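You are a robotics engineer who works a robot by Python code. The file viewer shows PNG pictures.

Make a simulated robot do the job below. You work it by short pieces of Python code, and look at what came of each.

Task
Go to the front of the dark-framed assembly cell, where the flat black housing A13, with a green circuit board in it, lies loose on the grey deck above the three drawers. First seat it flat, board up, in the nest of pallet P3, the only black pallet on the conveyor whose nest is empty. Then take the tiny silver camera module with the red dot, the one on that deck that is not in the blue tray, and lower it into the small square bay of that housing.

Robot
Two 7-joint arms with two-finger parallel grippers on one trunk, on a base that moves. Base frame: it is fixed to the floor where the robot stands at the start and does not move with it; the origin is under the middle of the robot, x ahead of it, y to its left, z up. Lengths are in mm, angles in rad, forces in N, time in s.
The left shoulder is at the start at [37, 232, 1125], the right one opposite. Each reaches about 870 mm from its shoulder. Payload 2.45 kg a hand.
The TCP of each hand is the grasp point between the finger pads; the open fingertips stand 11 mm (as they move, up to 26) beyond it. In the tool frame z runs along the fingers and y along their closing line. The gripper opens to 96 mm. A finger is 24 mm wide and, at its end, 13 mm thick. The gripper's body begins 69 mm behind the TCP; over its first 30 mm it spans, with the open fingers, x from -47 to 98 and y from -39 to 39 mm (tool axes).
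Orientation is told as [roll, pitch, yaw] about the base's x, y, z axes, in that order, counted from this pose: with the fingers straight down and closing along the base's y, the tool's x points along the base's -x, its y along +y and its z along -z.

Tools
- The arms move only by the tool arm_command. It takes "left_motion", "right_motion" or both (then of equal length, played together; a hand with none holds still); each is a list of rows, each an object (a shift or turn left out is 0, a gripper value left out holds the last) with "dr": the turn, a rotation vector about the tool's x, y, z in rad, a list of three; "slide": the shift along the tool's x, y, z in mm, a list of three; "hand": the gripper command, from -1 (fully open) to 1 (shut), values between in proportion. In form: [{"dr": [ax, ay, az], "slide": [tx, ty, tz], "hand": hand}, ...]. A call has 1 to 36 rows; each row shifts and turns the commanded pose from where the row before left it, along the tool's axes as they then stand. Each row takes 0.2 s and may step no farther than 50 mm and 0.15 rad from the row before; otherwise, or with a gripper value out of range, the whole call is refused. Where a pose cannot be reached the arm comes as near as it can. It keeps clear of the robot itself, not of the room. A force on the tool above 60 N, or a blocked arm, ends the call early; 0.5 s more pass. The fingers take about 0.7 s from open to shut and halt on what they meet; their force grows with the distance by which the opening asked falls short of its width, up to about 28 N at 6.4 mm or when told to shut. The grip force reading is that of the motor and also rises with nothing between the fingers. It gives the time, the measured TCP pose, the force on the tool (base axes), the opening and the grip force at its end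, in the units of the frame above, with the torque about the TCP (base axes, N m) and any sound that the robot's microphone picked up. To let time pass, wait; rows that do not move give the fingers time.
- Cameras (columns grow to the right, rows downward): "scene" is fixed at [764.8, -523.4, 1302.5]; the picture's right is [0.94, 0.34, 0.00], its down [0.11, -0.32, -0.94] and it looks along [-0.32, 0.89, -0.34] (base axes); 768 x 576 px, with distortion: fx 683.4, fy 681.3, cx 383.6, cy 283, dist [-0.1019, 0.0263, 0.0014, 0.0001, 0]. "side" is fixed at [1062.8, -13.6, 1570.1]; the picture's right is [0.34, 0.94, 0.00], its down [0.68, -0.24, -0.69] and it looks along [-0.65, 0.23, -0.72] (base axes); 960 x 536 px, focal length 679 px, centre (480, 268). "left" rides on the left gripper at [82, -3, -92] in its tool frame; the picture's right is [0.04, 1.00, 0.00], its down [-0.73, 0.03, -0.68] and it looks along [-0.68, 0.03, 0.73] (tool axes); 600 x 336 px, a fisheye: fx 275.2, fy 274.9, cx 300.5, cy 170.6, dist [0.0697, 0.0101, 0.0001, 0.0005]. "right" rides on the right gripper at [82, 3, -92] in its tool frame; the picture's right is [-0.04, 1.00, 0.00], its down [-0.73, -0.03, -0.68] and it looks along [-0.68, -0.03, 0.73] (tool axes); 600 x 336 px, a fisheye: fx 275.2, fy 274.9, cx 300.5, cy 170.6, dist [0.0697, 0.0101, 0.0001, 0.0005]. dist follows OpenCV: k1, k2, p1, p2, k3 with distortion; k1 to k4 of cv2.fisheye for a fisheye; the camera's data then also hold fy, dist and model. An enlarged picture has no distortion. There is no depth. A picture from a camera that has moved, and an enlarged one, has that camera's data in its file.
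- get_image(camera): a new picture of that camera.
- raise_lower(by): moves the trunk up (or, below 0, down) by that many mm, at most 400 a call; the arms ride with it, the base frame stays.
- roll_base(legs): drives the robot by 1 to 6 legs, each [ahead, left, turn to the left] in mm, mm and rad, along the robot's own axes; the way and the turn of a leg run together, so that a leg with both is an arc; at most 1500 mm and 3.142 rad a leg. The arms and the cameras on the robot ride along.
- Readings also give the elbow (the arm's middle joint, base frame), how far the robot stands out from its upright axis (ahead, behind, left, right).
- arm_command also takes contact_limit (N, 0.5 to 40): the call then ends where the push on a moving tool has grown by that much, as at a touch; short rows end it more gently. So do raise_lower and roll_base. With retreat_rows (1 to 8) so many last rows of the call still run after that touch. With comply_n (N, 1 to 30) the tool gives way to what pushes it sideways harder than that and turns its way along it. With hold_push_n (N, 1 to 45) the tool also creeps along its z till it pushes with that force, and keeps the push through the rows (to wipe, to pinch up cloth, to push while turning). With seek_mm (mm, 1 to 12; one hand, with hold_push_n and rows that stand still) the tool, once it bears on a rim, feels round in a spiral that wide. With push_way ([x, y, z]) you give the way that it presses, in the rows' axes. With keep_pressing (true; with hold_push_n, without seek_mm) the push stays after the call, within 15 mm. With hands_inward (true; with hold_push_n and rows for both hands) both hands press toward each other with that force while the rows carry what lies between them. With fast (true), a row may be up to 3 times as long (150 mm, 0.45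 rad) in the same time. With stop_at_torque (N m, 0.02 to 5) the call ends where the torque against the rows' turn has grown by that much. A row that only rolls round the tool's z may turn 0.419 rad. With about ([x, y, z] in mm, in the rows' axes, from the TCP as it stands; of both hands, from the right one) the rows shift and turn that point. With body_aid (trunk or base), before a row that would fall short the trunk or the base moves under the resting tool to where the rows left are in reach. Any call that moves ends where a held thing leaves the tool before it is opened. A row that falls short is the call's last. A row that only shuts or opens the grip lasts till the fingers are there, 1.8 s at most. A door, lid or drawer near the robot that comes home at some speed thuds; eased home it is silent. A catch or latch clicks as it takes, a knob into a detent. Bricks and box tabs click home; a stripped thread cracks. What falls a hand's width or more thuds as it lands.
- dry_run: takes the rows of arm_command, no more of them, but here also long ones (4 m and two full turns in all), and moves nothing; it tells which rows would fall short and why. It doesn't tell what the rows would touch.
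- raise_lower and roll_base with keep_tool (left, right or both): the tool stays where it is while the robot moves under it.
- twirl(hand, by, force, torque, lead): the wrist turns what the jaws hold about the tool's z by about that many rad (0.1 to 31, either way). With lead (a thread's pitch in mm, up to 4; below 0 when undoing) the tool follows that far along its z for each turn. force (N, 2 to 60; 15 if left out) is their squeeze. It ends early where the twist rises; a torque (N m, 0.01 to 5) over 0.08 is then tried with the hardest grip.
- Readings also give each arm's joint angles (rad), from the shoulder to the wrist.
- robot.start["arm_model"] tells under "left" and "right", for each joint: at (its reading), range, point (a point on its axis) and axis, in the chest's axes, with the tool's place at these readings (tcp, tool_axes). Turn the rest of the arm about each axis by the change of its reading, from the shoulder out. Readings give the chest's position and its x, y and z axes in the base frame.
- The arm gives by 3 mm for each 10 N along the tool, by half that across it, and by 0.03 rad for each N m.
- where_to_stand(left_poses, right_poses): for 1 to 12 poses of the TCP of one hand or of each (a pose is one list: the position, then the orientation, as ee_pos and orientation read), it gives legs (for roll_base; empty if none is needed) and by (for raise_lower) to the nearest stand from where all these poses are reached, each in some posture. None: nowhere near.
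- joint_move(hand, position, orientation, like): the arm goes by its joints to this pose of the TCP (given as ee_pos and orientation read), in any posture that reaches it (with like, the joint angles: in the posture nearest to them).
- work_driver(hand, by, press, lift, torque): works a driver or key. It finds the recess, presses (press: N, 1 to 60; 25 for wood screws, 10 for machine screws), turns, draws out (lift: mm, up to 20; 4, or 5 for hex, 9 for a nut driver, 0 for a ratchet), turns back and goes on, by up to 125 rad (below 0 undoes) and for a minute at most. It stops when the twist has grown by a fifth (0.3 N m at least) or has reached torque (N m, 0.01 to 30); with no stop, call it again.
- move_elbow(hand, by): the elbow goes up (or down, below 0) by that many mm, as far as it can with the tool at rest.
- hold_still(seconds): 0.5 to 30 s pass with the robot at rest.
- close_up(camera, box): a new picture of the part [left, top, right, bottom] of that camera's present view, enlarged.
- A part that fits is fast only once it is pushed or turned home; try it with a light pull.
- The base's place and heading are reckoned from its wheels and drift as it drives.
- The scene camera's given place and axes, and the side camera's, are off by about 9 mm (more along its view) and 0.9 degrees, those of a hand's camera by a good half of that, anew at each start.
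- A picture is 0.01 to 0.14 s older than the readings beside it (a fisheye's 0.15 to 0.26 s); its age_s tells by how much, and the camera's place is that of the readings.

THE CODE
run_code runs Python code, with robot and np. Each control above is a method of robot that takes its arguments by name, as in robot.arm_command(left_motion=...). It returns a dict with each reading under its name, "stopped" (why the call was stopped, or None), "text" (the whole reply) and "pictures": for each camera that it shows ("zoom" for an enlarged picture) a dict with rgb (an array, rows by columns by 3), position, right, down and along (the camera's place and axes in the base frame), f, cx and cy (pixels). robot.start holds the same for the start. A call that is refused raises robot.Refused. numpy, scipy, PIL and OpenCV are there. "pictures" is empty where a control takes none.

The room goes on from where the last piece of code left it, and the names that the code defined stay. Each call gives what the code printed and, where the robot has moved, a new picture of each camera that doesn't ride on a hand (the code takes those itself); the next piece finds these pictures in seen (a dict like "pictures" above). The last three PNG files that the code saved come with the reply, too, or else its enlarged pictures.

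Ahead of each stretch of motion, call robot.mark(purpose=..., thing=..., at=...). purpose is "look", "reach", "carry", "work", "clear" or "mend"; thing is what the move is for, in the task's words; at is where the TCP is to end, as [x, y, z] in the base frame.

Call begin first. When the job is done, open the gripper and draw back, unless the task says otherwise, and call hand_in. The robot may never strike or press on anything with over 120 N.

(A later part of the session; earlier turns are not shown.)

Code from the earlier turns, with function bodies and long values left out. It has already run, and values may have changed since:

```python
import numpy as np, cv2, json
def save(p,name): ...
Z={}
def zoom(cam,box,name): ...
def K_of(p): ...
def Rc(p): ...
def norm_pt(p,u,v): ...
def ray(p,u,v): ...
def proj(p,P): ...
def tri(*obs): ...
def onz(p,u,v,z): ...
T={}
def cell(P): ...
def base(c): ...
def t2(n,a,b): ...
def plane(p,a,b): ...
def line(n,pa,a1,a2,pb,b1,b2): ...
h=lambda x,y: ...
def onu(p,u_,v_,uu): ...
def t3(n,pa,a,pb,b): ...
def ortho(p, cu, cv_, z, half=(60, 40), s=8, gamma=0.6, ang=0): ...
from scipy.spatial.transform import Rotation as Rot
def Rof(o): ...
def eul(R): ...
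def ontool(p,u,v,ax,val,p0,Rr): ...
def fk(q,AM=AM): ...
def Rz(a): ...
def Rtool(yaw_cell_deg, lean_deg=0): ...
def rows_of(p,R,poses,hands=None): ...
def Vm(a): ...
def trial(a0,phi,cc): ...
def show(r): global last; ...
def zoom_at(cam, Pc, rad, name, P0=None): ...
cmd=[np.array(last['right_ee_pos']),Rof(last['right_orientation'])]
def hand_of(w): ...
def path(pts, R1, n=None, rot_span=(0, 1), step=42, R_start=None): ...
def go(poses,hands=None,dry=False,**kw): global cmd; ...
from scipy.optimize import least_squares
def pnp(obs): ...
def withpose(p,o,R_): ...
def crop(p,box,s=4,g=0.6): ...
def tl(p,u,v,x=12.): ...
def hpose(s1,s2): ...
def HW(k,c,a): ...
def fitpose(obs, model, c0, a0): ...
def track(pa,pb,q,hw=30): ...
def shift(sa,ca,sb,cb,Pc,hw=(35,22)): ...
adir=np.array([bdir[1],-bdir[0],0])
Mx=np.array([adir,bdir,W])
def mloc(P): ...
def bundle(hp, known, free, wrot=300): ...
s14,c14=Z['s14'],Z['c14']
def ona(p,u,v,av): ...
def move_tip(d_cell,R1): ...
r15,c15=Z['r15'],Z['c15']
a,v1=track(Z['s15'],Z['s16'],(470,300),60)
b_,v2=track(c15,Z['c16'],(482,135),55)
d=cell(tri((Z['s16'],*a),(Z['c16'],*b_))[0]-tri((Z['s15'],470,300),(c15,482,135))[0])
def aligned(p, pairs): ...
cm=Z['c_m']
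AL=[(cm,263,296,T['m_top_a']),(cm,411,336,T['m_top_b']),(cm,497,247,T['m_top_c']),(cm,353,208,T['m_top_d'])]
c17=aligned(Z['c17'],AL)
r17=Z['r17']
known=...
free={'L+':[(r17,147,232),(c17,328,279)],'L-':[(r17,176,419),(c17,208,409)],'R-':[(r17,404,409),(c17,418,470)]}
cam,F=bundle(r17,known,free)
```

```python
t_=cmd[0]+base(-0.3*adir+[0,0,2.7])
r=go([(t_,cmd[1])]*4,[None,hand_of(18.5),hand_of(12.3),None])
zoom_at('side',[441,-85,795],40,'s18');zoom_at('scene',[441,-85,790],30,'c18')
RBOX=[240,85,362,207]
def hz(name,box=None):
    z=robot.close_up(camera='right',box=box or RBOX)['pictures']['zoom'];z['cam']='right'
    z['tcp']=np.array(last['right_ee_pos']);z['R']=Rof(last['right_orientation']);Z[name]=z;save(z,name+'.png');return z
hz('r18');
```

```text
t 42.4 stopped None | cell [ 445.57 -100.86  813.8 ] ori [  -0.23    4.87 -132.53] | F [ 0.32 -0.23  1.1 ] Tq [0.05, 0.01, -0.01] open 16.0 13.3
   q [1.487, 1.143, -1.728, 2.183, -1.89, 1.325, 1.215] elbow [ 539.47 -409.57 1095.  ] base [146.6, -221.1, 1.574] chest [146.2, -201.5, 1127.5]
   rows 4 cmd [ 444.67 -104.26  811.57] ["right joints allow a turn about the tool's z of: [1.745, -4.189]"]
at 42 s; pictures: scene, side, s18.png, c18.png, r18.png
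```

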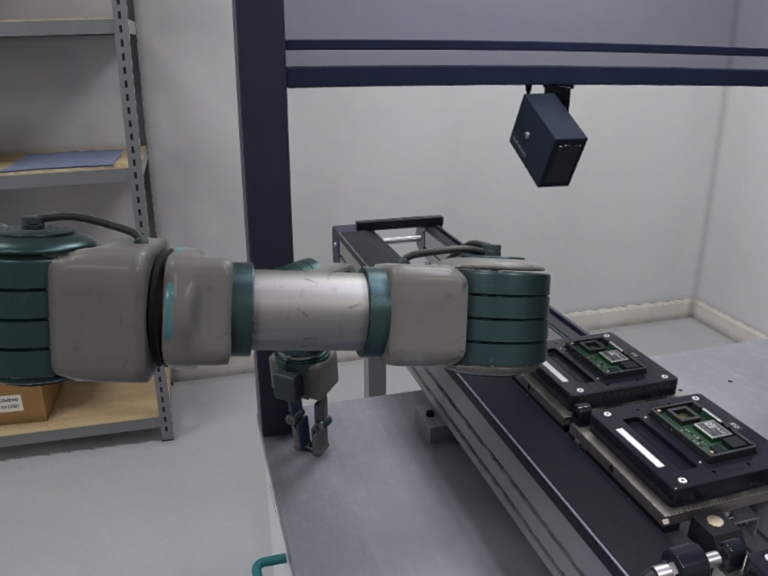

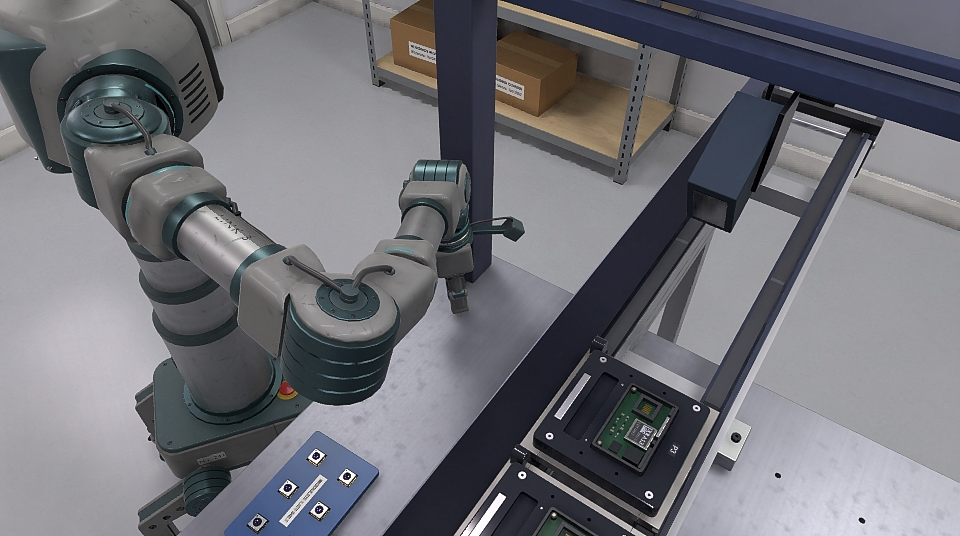

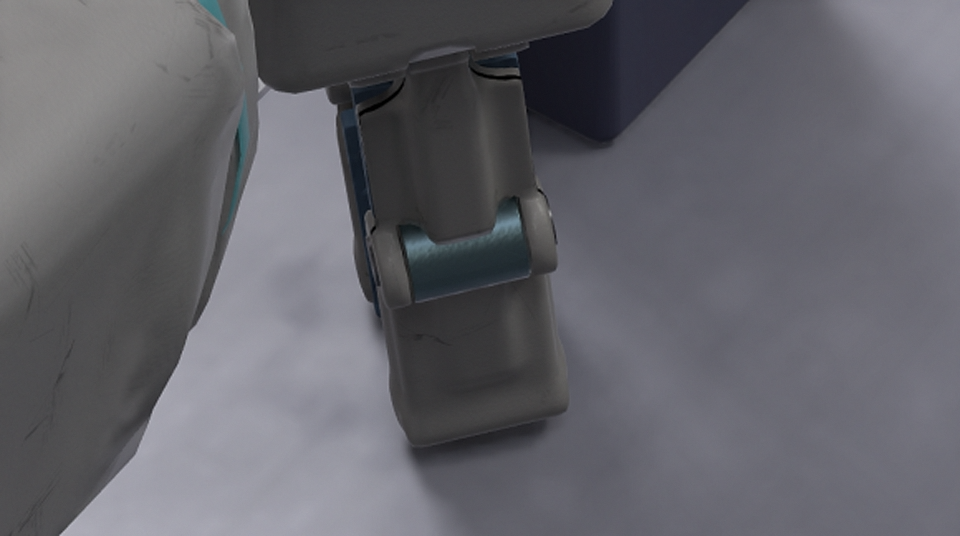

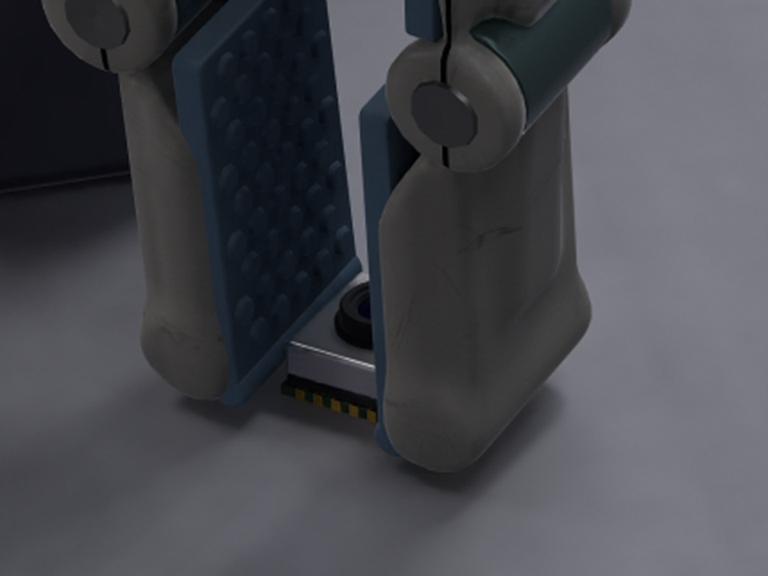

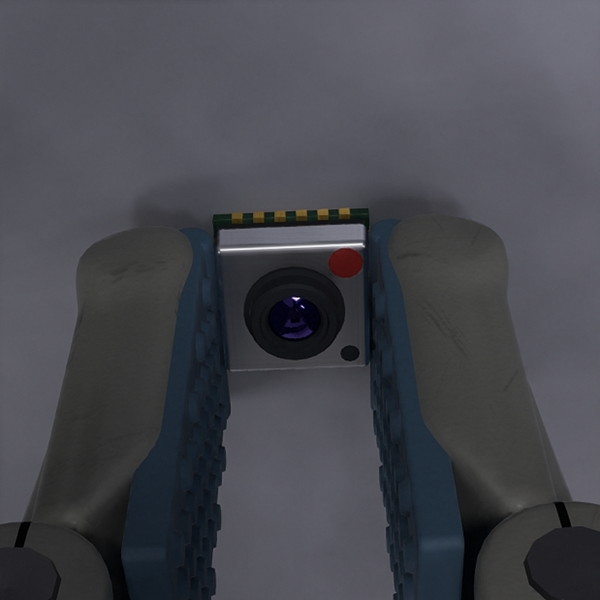

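```python
bay=np.array([777.36,-204.77,945.1])
gmod=cell(cmd[0]);gread=cell(last['right_ee_pos'])
robot.mark(purpose='carry',thing='camera module to the square bay of housing A13',at=[float(x) for x in base(bay+[2,-25,32])])
r=go(path([cmd[0]+base([0.3,-1.5,10])],cmd[1],n=4))
zoom_at('scene',[441,-85,790],30,'c19');hz('r19')
print(track(Z['r18'],Z['r19'],(295,300),70))
```

```text
t 43.5 stopped None | cell [ 445.62 -102.    824.4 ] ori [  -0.23    4.87 -132.53] | F [ 0.47  0.65 -0.2 ] Tq [0.0, -0.01, 0.0] open 16.0 13.3
   q [1.501, 1.152, -1.714, 2.197, -1.869, 1.344, 1.213] elbow [ 541.95 -409.38 1098.9 ] base [146.6, -221.1, 1.574] chest [146.3, -201.5, 1127.5]
   rows 4 cmd [ 444.97 -105.76  821.57] ["right joints allow a turn about the tool's z of: [1.745, -4.189]"]
(array([295.05, 300.04], dtype=float32), 0.9969260096549988)
at 44 s; pictures: scene, side, c19.png, r19.png
```

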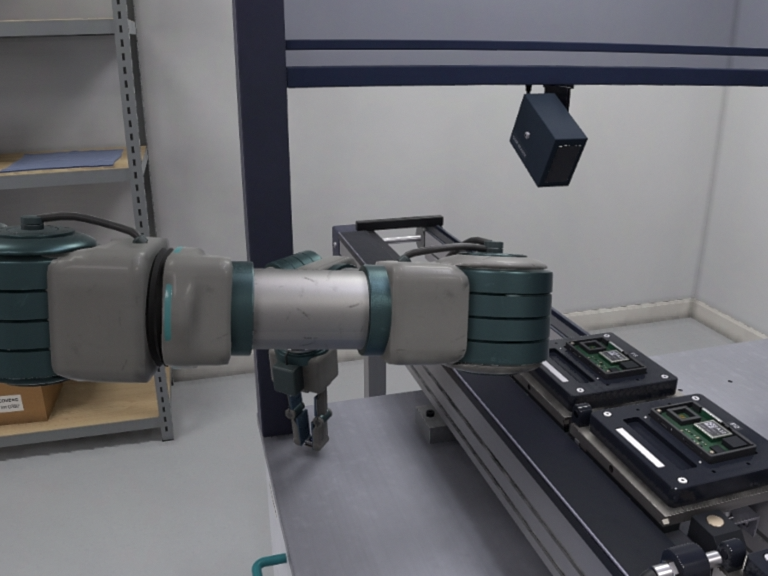

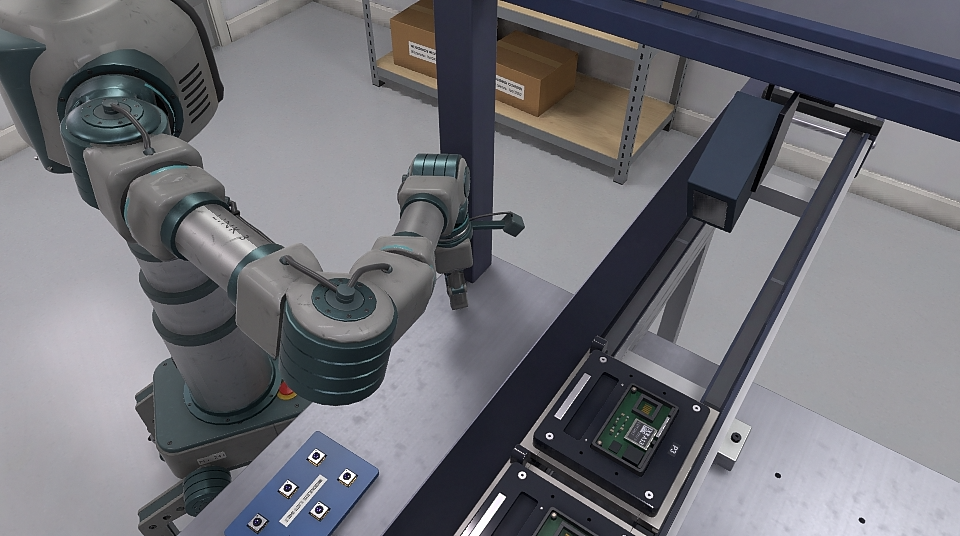

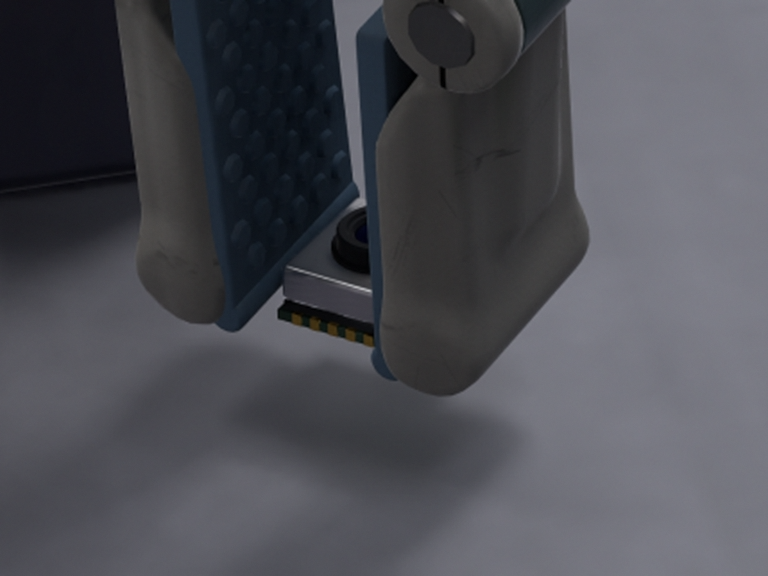

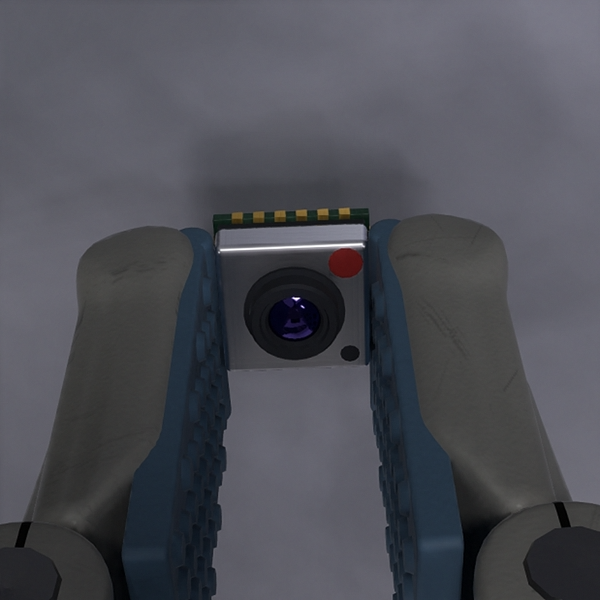

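```python
sw=Z['s_w'];tip13=np.array([-1.5,-9.3,29.3]);l=np.radians(7)
camo=[]
for q in [(818,337),(805,300),(765,282),(783,380),(735,355),(700,292)]:
    P=ona(sw,*q,1.5)-tip13;x=P[1]*np.cos(l)+P[2]*np.sin(l);h_=-P[1]*np.sin(l)+P[2]*np.cos(l);camo.append((x,h_));print(q,round(x,1),round(h_,1))
poly=np.array([[-106,1127.5],[-141,1191.5],[-57,1240],[-22,1176]],np.float32)
l=np.radians(5)
for vt,ztip in [(-209.3,949),(-209.3,960),(-215,965),(-231,972)]:
    pts=[(vt+x*np.cos(l)-h_*np.sin(l),ztip+x*np.sin(l)+h_*np.cos(l)) for x,h_ in camo+[(48,235),(48,265)]]
    print(vt,ztip,[round(-cv2.pointPolygonTest(poly,(float(a),float(b_)),True)) for a,b_ in pts])
```

```text
(818, 337) 109.5 120.8
(805, 300) 106.3 140.0
(765, 282) 92.9 153.2
(783, 380) 94.9 104.2
(735, 355) 78.7 122.5
(700, 292) 69.6 156.3
-209.3 949 [49, 31, 30, 69, 61, 50, 41, 51]
-209.3 960 [38, 21, 24, 58, 52, 44, 42, 57]
-215 965 [34, 21, 27, 56, 53, 47, 48, 65]
-231 972 [37, 31, 38, 59, 63, 58, 65, 81]
at 44 s; pictures: none, as the robot has not moved
```

```python
hov=np.array([780.3,-226.8,984.5]);Rb=Rtool(-90.7,5)
c0=cell(cmd[0])
ps=path([base(c0+[2,-12,60]),base([480,-165,998]),base([640,-235,1000]),base([760,-245,994]),base(hov)],Rb,n=25,rot_span=(0.25,0.8))
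go(ps,dry=True)
r=go(ps)
BAYV=[777,-205,952]
zoom_at('side',BAYV,40,'s20');zoom_at('scene',BAYV,30,'c20');hz('r20')
print(track(Z['r18'],Z['r20'],(295,300),70))
```

```text
25 every row is in reach
t 49.5 stopped None | cell [ 781.43 -226.57  984.3 ] ori [ -0.23   5.33 -91.05] | F [0.45 0.29 0.  ] Tq [0.0, -0.03, -0.01] open 16.0 12.9
   q [1.775, 1.269, -1.529, 1.105, -1.543, 1.662, -0.757] elbow [ 537.   -449.17 1143.4 ] base [146.6, -221.1, 1.574] chest [147.7, -201.4, 1127.3]
   rows 25 cmd [ 780.3 -226.8  984.5] ["right joints allow a turn about the tool's z of: [3.665, -2.094]"]
(array([295.26, 300.42], dtype=float32), 0.5929279327392578)
at 50 s; pictures: scene, side, s20.png, c20.png, r20.png
```

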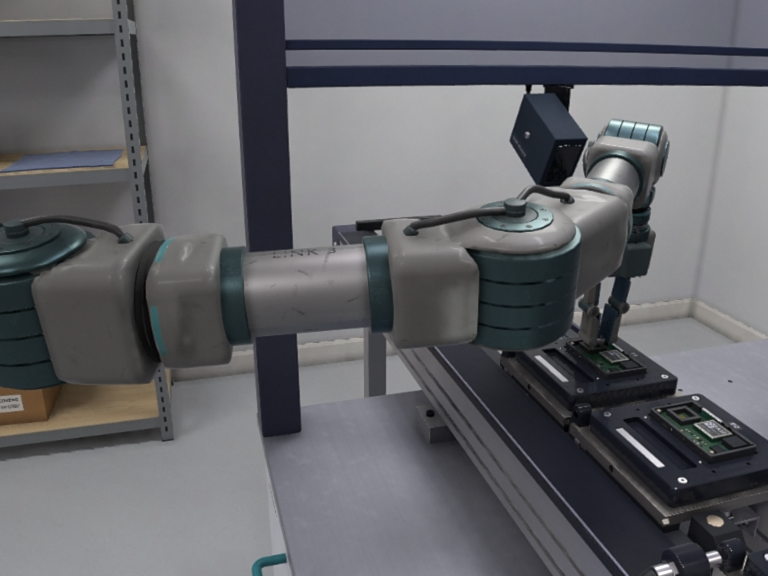

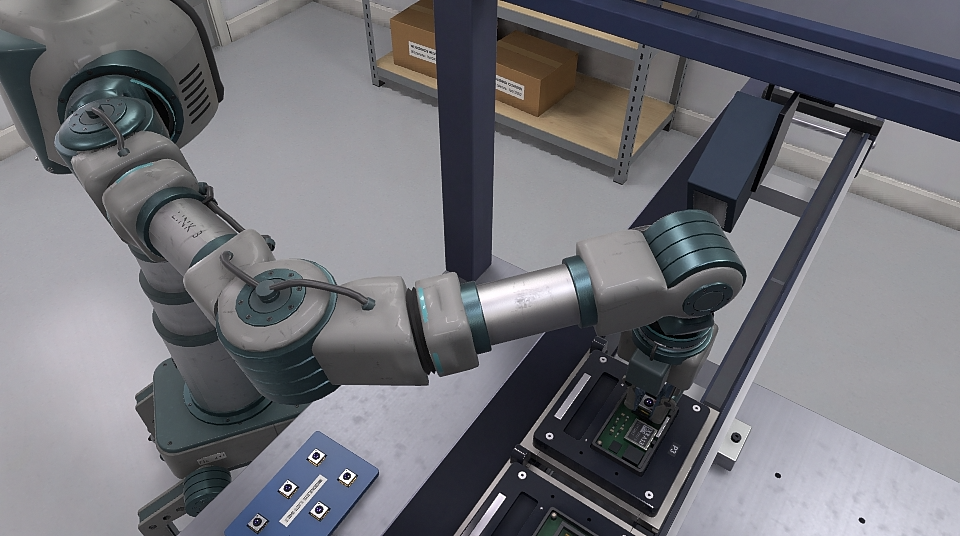

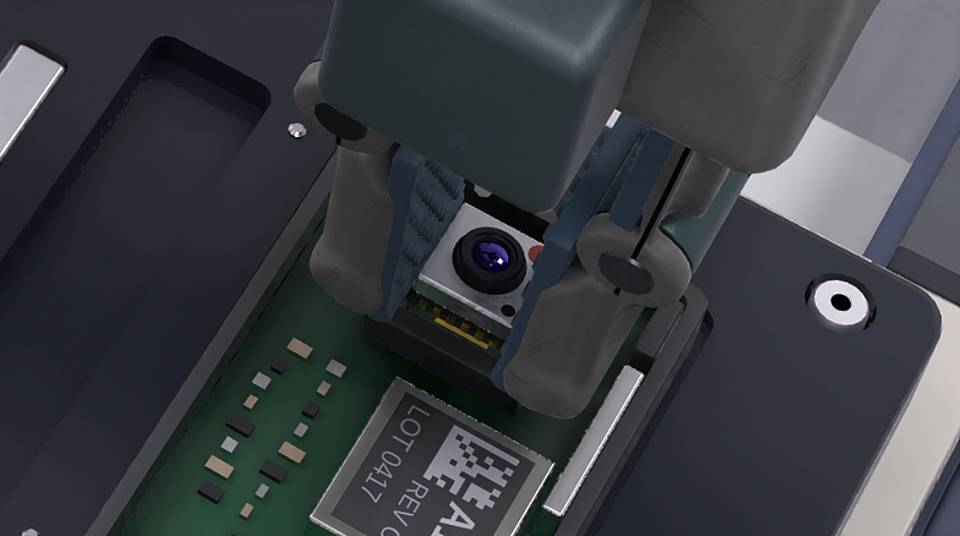

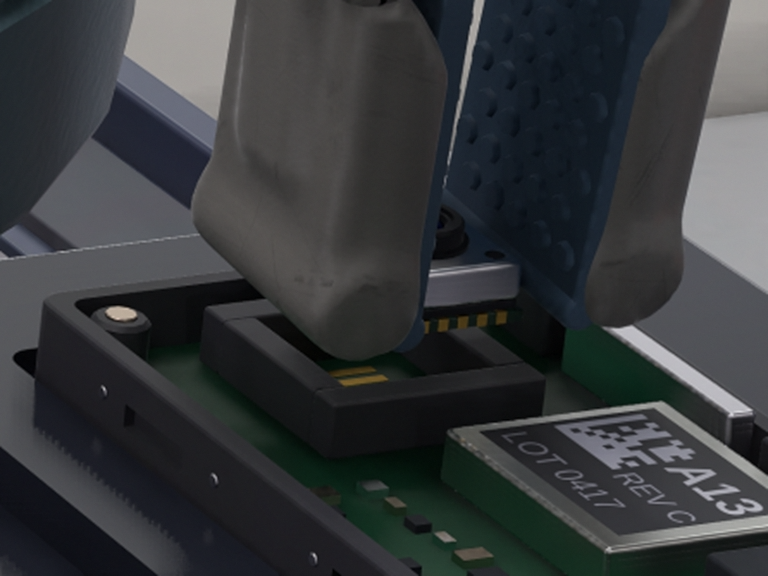

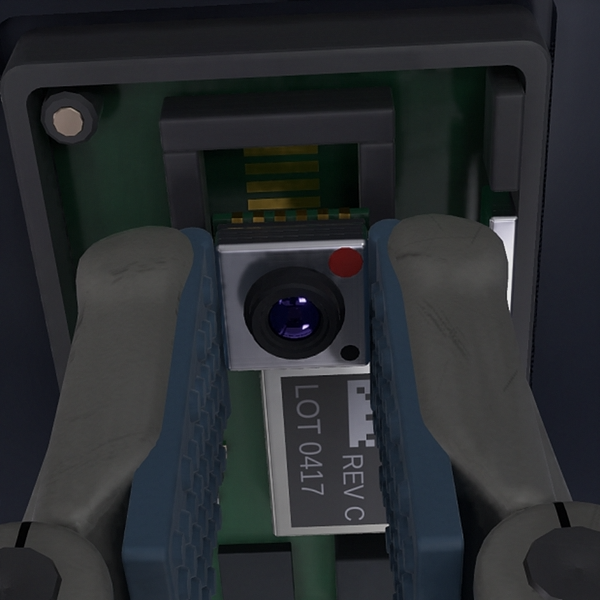

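```python
zoom_at('side',BAYV,22,'s20z');zoom_at('scene',BAYV,22,'c20z')
save(crop(Z['s20z'],[200,0,760,536],2,0.55),'a.png');save(crop(Z['c20z'],[100,150,700,550],2,0.55),'b.png');save(crop(Z['r20'],[30,60,480,420],3,0.55),'c.png')
```

```text
at 50 s; pictures: a.png, b.png, c.png
```

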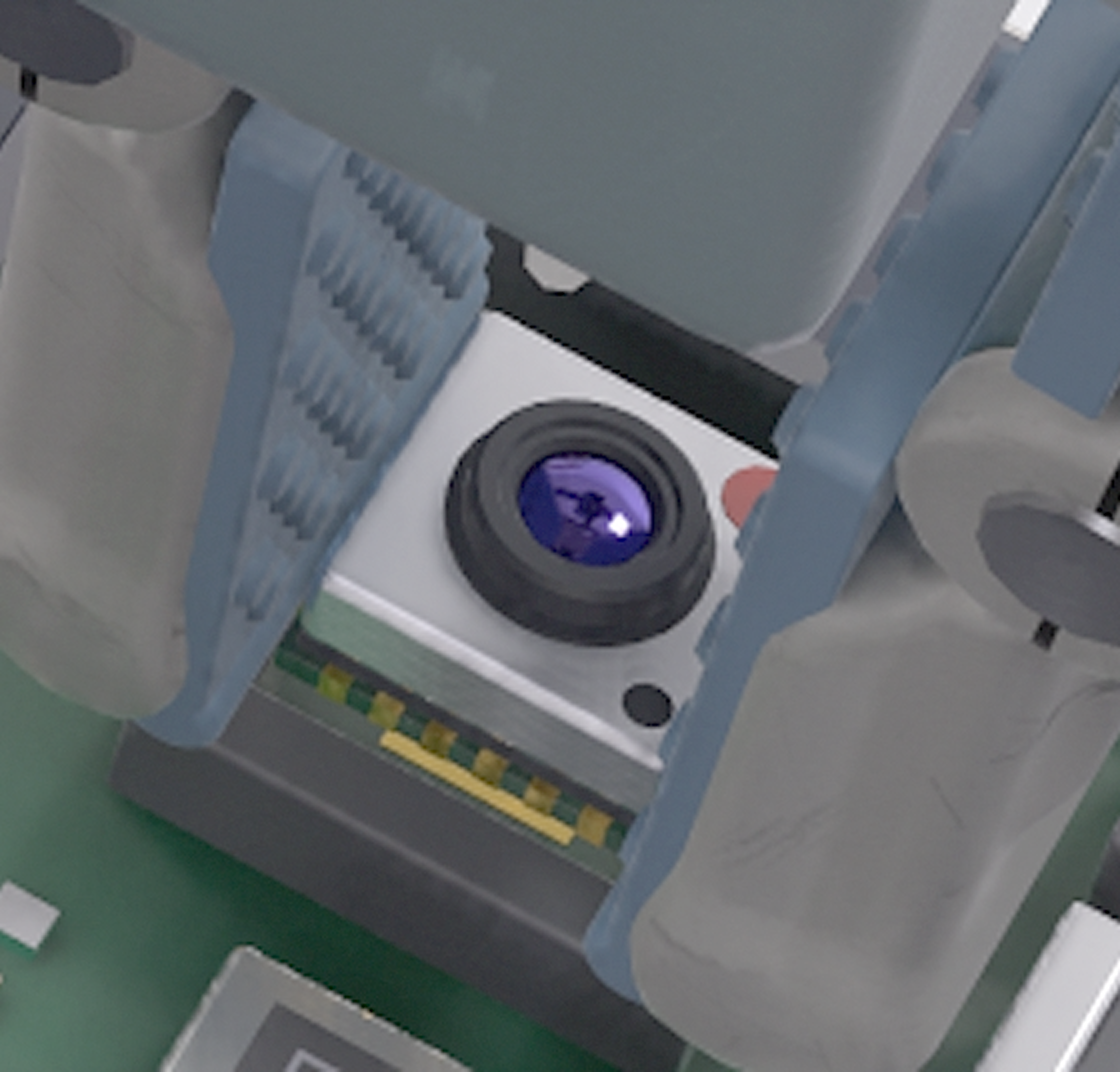

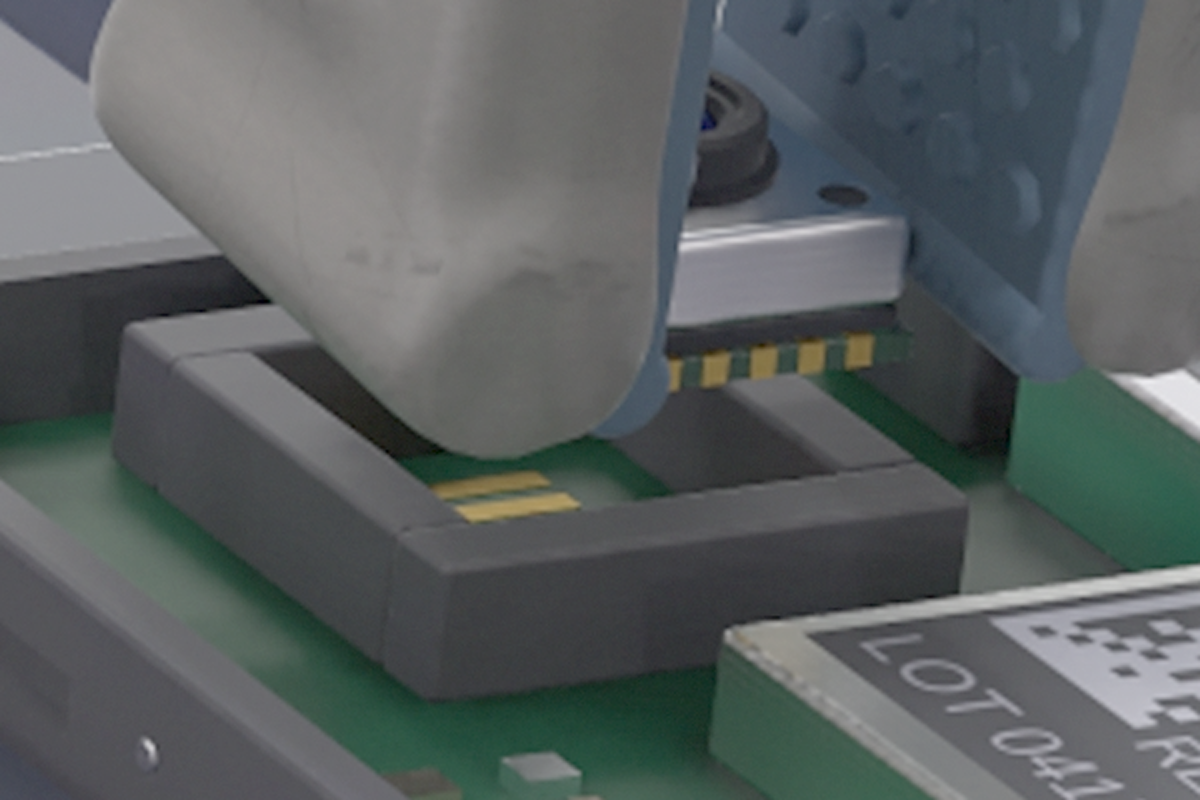

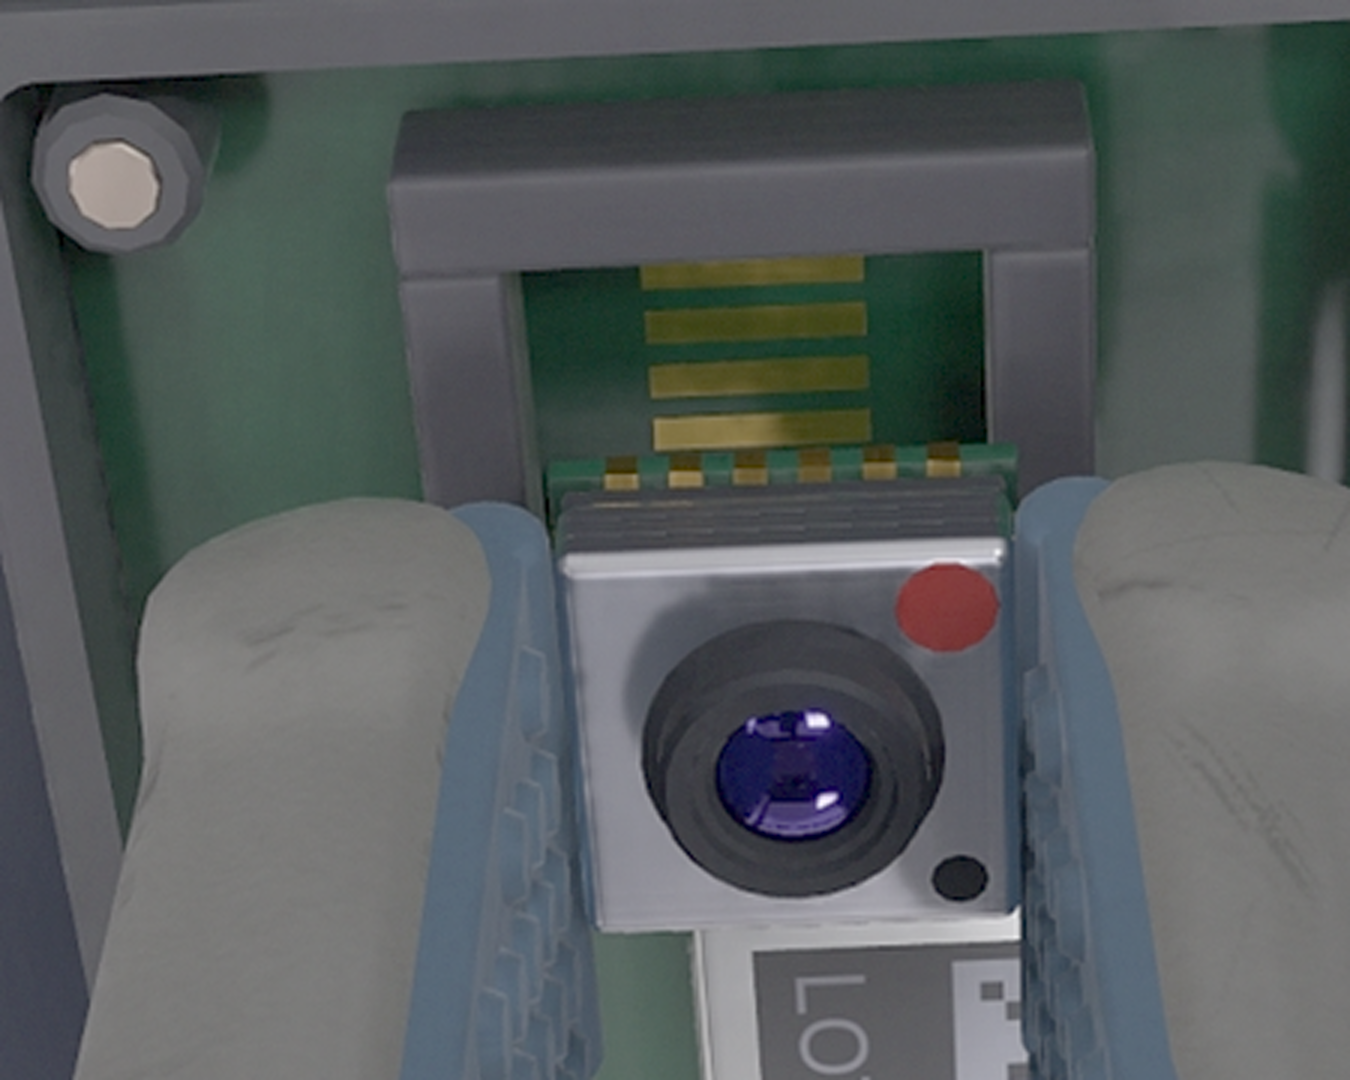

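```python
sz,cz,rz=Z['s20z'],Z['c20z'],Z['r20']
A_=lambda x,y:(sz,200+x/2-.25,y/2-.25);B_=lambda x,y:(cz,100+x/2-.25,150+y/2-.25);C_=lambda x,y:(rz,30+x/3-.33,60+y/3-.33)
def BM(k,g):
    o_,i_=g['o'],g['i']
    return dict(oBL=(-o_,o_,-.1),oTL=(o_,o_,-.1),oTR=(o_,-o_,-.1),oBR=(-o_,-o_,-.1),iBL=(-i_,i_,-.1),iTL=(i_,i_,-.1),iTR=(i_,-i_,-.1),iBR=(-i_,-i_,-.1),
                fBL=(-o_,o_,g['f']),fTL=(o_,o_,g['f']),fBR=(-o_,-o_,g['f']),screw=(g['s0'],g['s1'],g['s2']),shBL=(g['h0'],g['h1'],g['h2']),shBR=(g['h0'],g['h1']-27.9,g['h2']))[k]
def MM(k,g):
    t,p,h_=g['t'],g['p'],g['H']
    return dict(ta=(-t,-t,h_-.1),tb=(t,-t,h_-.1),tc=(t,t,h_-.1),td=(-t,t,h_-.1),pa=(-p,-p,0),pb=(p,-p,0),pc=(p,p,0),pd=(-p,p,0),blk=(g['k'],-g['k'],h_),red=(g['r'],g['r'],h_),ring=(0,0,h_+.3),lens=(0,0,g['L']))[k]
G0=dict(o=12.2,i=8.6,f=-5.4,s0=-22.08,s1=12.56,s2=.7,h0=-3.4,h1=-19.35,h2=-.1,t=7.6,p=8.0,H=6.3,k=5.7,r=5.5,L=8.5)
bayobs=[('oBL',(s14,513,93)),('oTL',(s14,631,154)),('oTR',(s14,575,249)),('oBR',(s14,455,184)),('iBL',(s14,522,116)),('iTL',(s14,605,159)),('iTR',(s14,566,226)),('iBR',(s14,482,180)),('screw',(s14,470,66.5)),('shBL',A_(240,945)),('fBR',A_(109,788)),('shBR',(s14,414,342)),
 ('oBL',B_(126,327)),('oBR',B_(440,574)),('oTR',B_(967,497)),('iBL',B_(252,353)),('iBR',B_(473,523)),('iTR',B_(835,472)),('fBR',B_(425,699)),('fBL',B_(112,455)),('shBL',B_(724,632)),('screw',(Z['c20'],121,314)),('shBR',(c14,442,350))]
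handbay=[('oBL',C_(390,187)),('oTL',C_(1094,153)),('iBL',C_(505,273)),('iTL',C_(987,250)),('fBL',C_(403,113)),('fTL',C_(1086,81)),('screw',C_(114,184)),('shBR',(rz,274,536))]
modfix=[('ta',A_(322,580)),('td',A_(490,307)),('blk',A_(647,705)),('ring',A_(580,522)),('lens',A_(588,508)),('pa',A_(274,662)),('blk',B_(842,195)),('tb',B_(906,219)),('pb',B_(911,360))]
modhand=[('pd',C_(547,463)),('pc',C_(1018,444)),('td',C_(561,570)),('tc',C_(1009,549)),('ta',C_(597,930)),('tb',C_(1017,912)),('red',C_(947,607)),('blk',C_(960,878)),('ring',C_(793,758)),('lens',C_(795,775))]
def relfit(bayobs,modobs):
    keys=list(G0)
    def cam(x,p):
        c=p['cam']
        if c=='side': return withpose(p,p['position']+x[0:3],Rc(p))
        if c=='scene': return withpose(p,p['position']+x[3:6],Rc(p))
        return withpose(p,p['position']+x[6:9],Rc(p)@Rot.from_rotvec(x[9:12]).as_matrix().T)
    def f(x):
        g={k:G0[k]+x[18+i] for i,k in enumerate(keys)};R=Rot.from_rotvec(x[15:18]).as_matrix();res=[]
        for k,(p,u,v) in bayobs:
            o,d=ray(cam(x,p),u,v);res+=list(np.cross(base(bay+BM(k,g))-o,d)/.15)
        for k,(p,u,v) in modobs:
            o,d=ray(cam(x,p),u,v);res+=list(np.cross(base(bay+x[12:15]+R@MM(k,g))-o,d)/.15)
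        return np.r_[res,x[:6]/3,x[9:12]/.01,x[18:]/.3]
    x0=np.zeros(18+len(keys));x0[6:9]=base([-2,14,-12]);x0[14]=5
    s=least_squares(f,x0,x_scale='jac');cov=np.linalg.inv(s.jac.T@s.jac)
    print('module rel bay',s.x[12:15],'+-',np.sqrt(np.diag(cov))[12:15],'rot deg',np.degrees(s.x[15:18]),'rms',round(np.sqrt(np.mean(s.fun**2))*.15,3))
    print({k:round(G0[k]+s.x[18+i],2) for i,k in enumerate(keys)});return s.x
x20=relfit(bayobs+handbay,modfix+modhand)
```

```text
module rel bay [ 0.85 -3.34  6.72] +- [0.07 0.11 0.14] rot deg [ 1.32  0.13 -0.42] rms 0.103
{'o': np.float64(12.22), 'i': np.float64(8.56), 'f': np.float64(-5.77), 's0': np.float64(-21.66), 's1': np.float64(12.78), 's2': np.float64(0.36), 'h0': np.float64(-3.83), 'h1': np.float64(-19.21), 'h2': np.float64(-0.48), 't': np.float64(7.5), 'p': np.float64(8.13), 'H': np.float64(6.34), 'k': np.float64(5.62), 'r': np.float64(5.45), 'L': np.float64(8.17)}
at 50 s; pictures: none, as the robot has not moved
```

```python
def modpos(tag):
    s_=zoom_at('side',BAYV,22,'s'+tag);c_=zoom_at('scene',BAYV,22,'c'+tag);h_=hz('r'+tag)
    qs=np.array([490.,261]);qc=np.array([497.,283])
    a,v1=track(sz,s_,qs,62);b_,v2=track(cz,c_,qc,48)
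    P=base(bay+x20[12:15]+[0,0,4])
    Q,e=tri((s_,*(proj(sz,P)[0]+a-qs)),(c_,*(proj(cz,P)[0]+b_-qc)))
    rel=x20[12:15]+cell(Q-P);print('module rel bay',rel,'match',round(v1,2),round(v2,2),e,'in hand',track(rz,h_,(295,300),55));return rel
r=go(path([move_tip([-0.85,3.2,-4.2],Rtool(-90.6,4.3))],Rtool(-90.6,4.3),n=3))
rel=modpos('21')
```

```text
t 50.3 stopped None | cell [ 779.92 -222.16  981.3 ] ori [ -0.46   4.93 -91.11] | F [ 0.57 -0.41  0.1 ] Tq [0.03, -0.01, 0.01] open 16.0 13.0
   q [1.768, 1.257, -1.532, 1.096, -1.543, 1.66, -0.754] elbow [ 536.14 -444.37 1143.2 ] base [146.6, -221.1, 1.574] chest [147.7, -201.4, 1127.3]
   rows 3 cmd [ 779.46 -223.28  980.33] ["right joints allow a turn about the tool's z of: [3.665, -2.094]"]
module rel bay [ 0.31 -0.47  3.2 ] match 0.99 0.98 [0.1, 0.1] in hand (array([294.98, 300.01], dtype=float32), 0.995637059211731)
at 50 s; pictures: scene, side, s21.png, c21.png, r21.png
```

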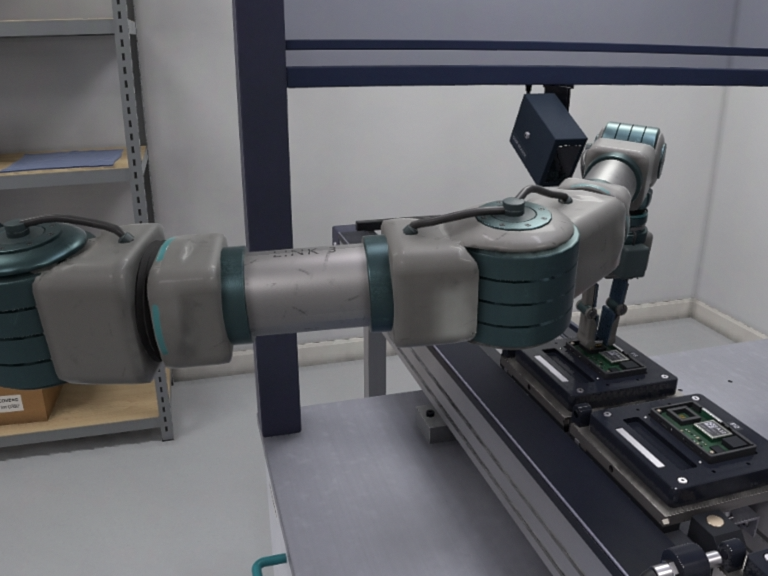

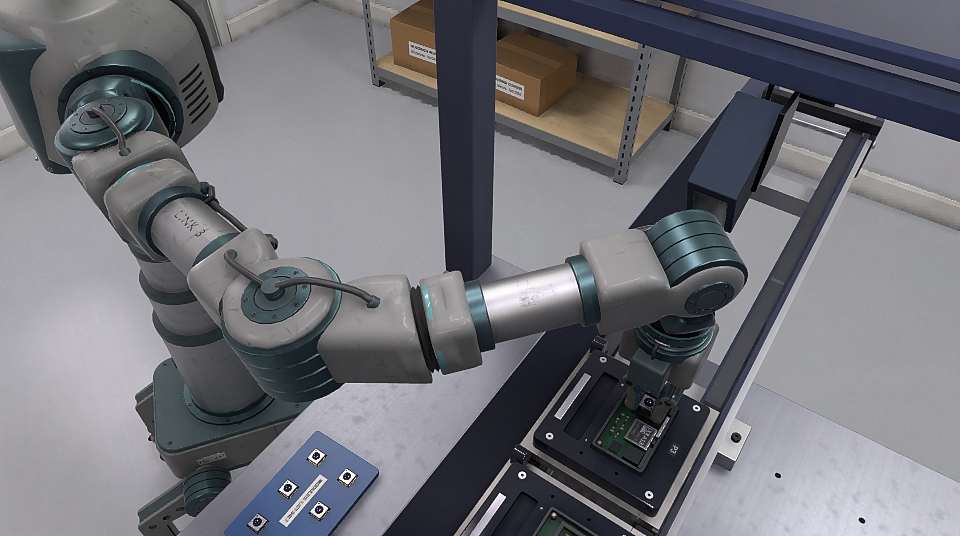

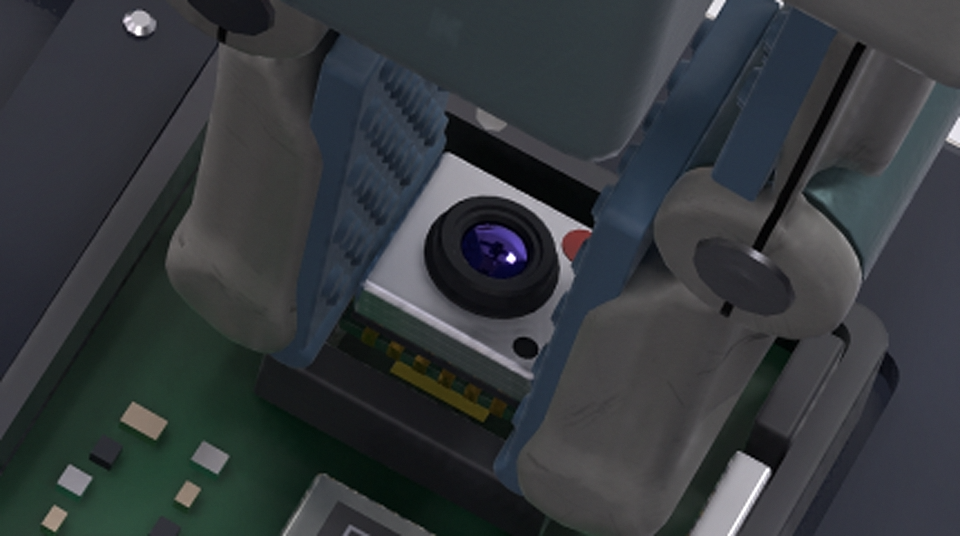

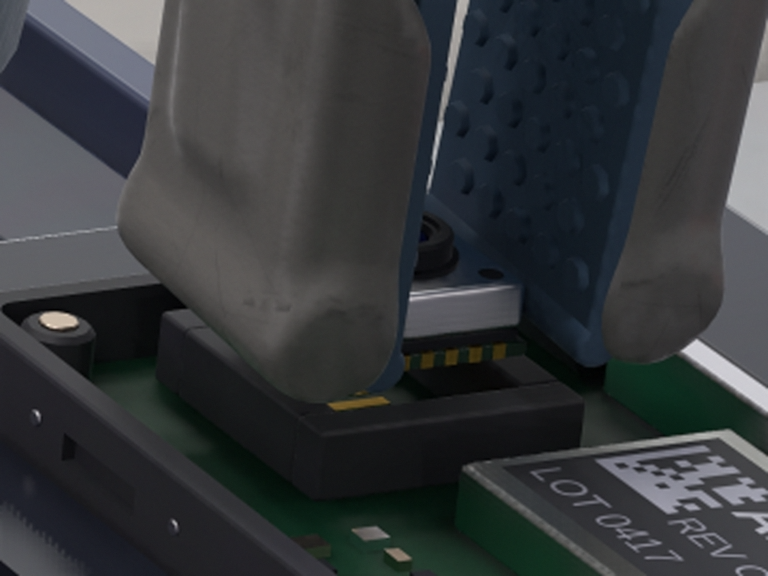

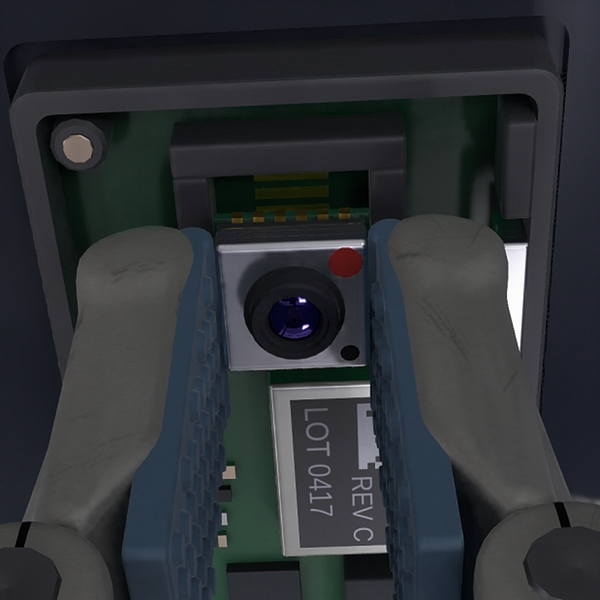

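```python
r=go(path([cmd[0]+base([-0.3,0.4,-2.3])],cmd[1],n=2))
rel=modpos('22')
```

```text
t 51.0 stopped None | cell [ 780.11 -221.56  978.3 ] ori [ -0.46   4.93 -91.11] | F [ 0.39 -0.65  0.  ] Tq [0.0, -0.01, 0.01] open 16.0 13.1
   q [1.763, 1.258, -1.532, 1.103, -1.543, 1.655, -0.75] elbow [ 537.29 -446.54 1142.1 ] base [146.6, -221.1, 1.574] chest [147.7, -201.3, 1127.3]
   rows 2 cmd [ 779.16 -222.88  978.03] ["right joints allow a turn about the tool's z of: [3.665, -2.094]"]
module rel bay [-0.59  0.58  0.77] match 0.98 0.94 [0.1, 0.1] in hand (array([294.98, 300.  ], dtype=float32), 0.9947757720947266)
at 51 s; pictures: scene, side, s22.png, c22.png, r22.png
```

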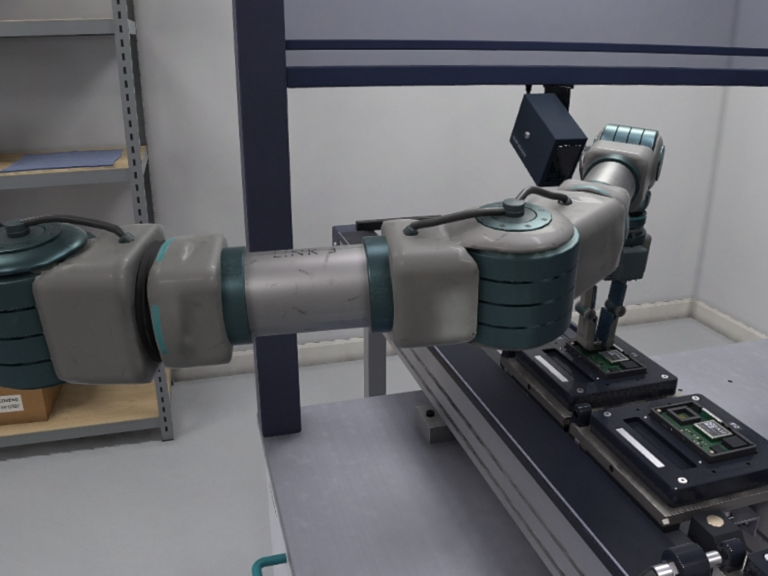

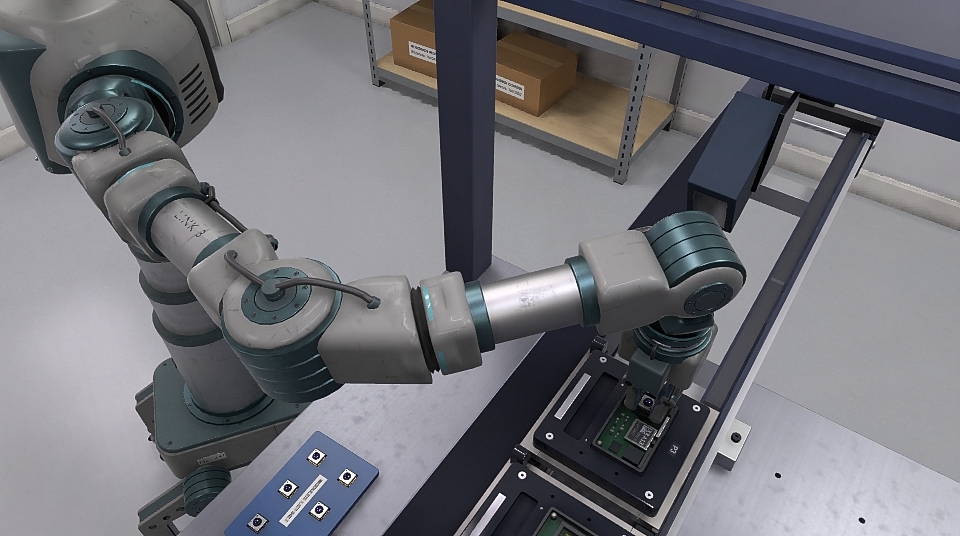

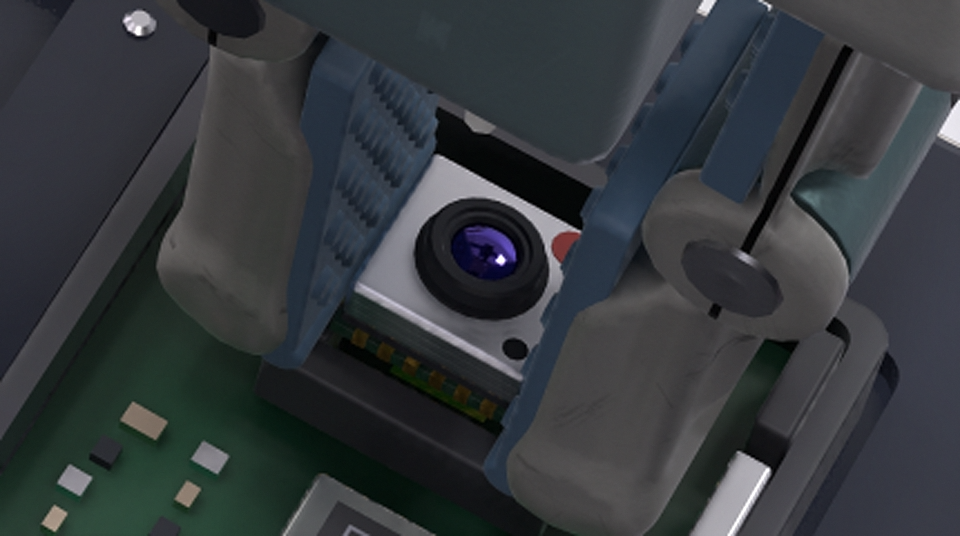

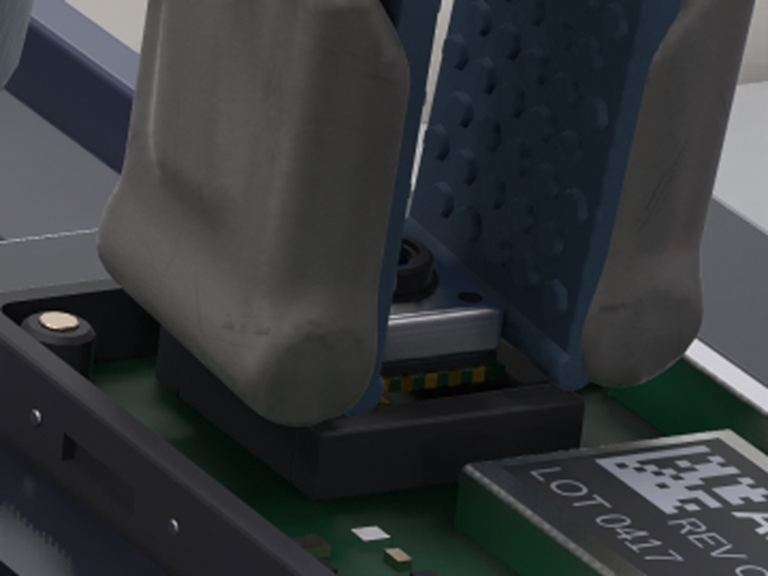

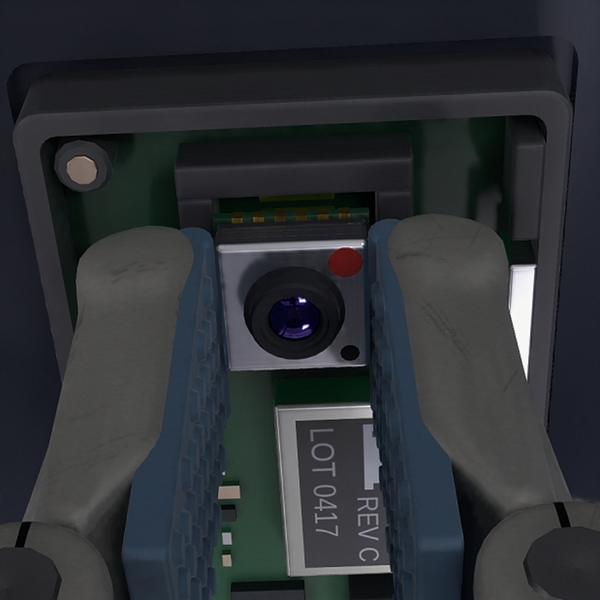

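```python
r=robot.hold_still(seconds=0.5);show(r)
rel=modpos('23')
save(crop(Z['s23'],[200,0,760,536],2,0.55),'a.png');save(crop(Z['c23'],[100,150,700,550],2,0.55),'b.png');save(crop(Z['r23'],[30,100,480,460],3,0.55),'c.png')
```

```text
t 51.5 stopped None | cell [ 780.07 -221.78  978.3 ] ori [ -0.46   4.93 -91.11] | F [ 0.06  0.08 -0.4 ] Tq [0.0, 0.02, 0.0] open 16.0 13.0
   q [1.763, 1.258, -1.532, 1.103, -1.543, 1.655, -0.75] elbow [ 537.29 -446.54 1142.1 ] base [146.6, -221.1, 1.574] chest [147.7, -201.4, 1127.3]
module rel bay [-0.58  0.43  0.74] match 0.98 0.93 [0.1, 0.1] in hand (array([294.98, 300.02], dtype=float32), 0.9945732951164246)
at 52 s; pictures: scene, side, a.png, b.png, c.png
```

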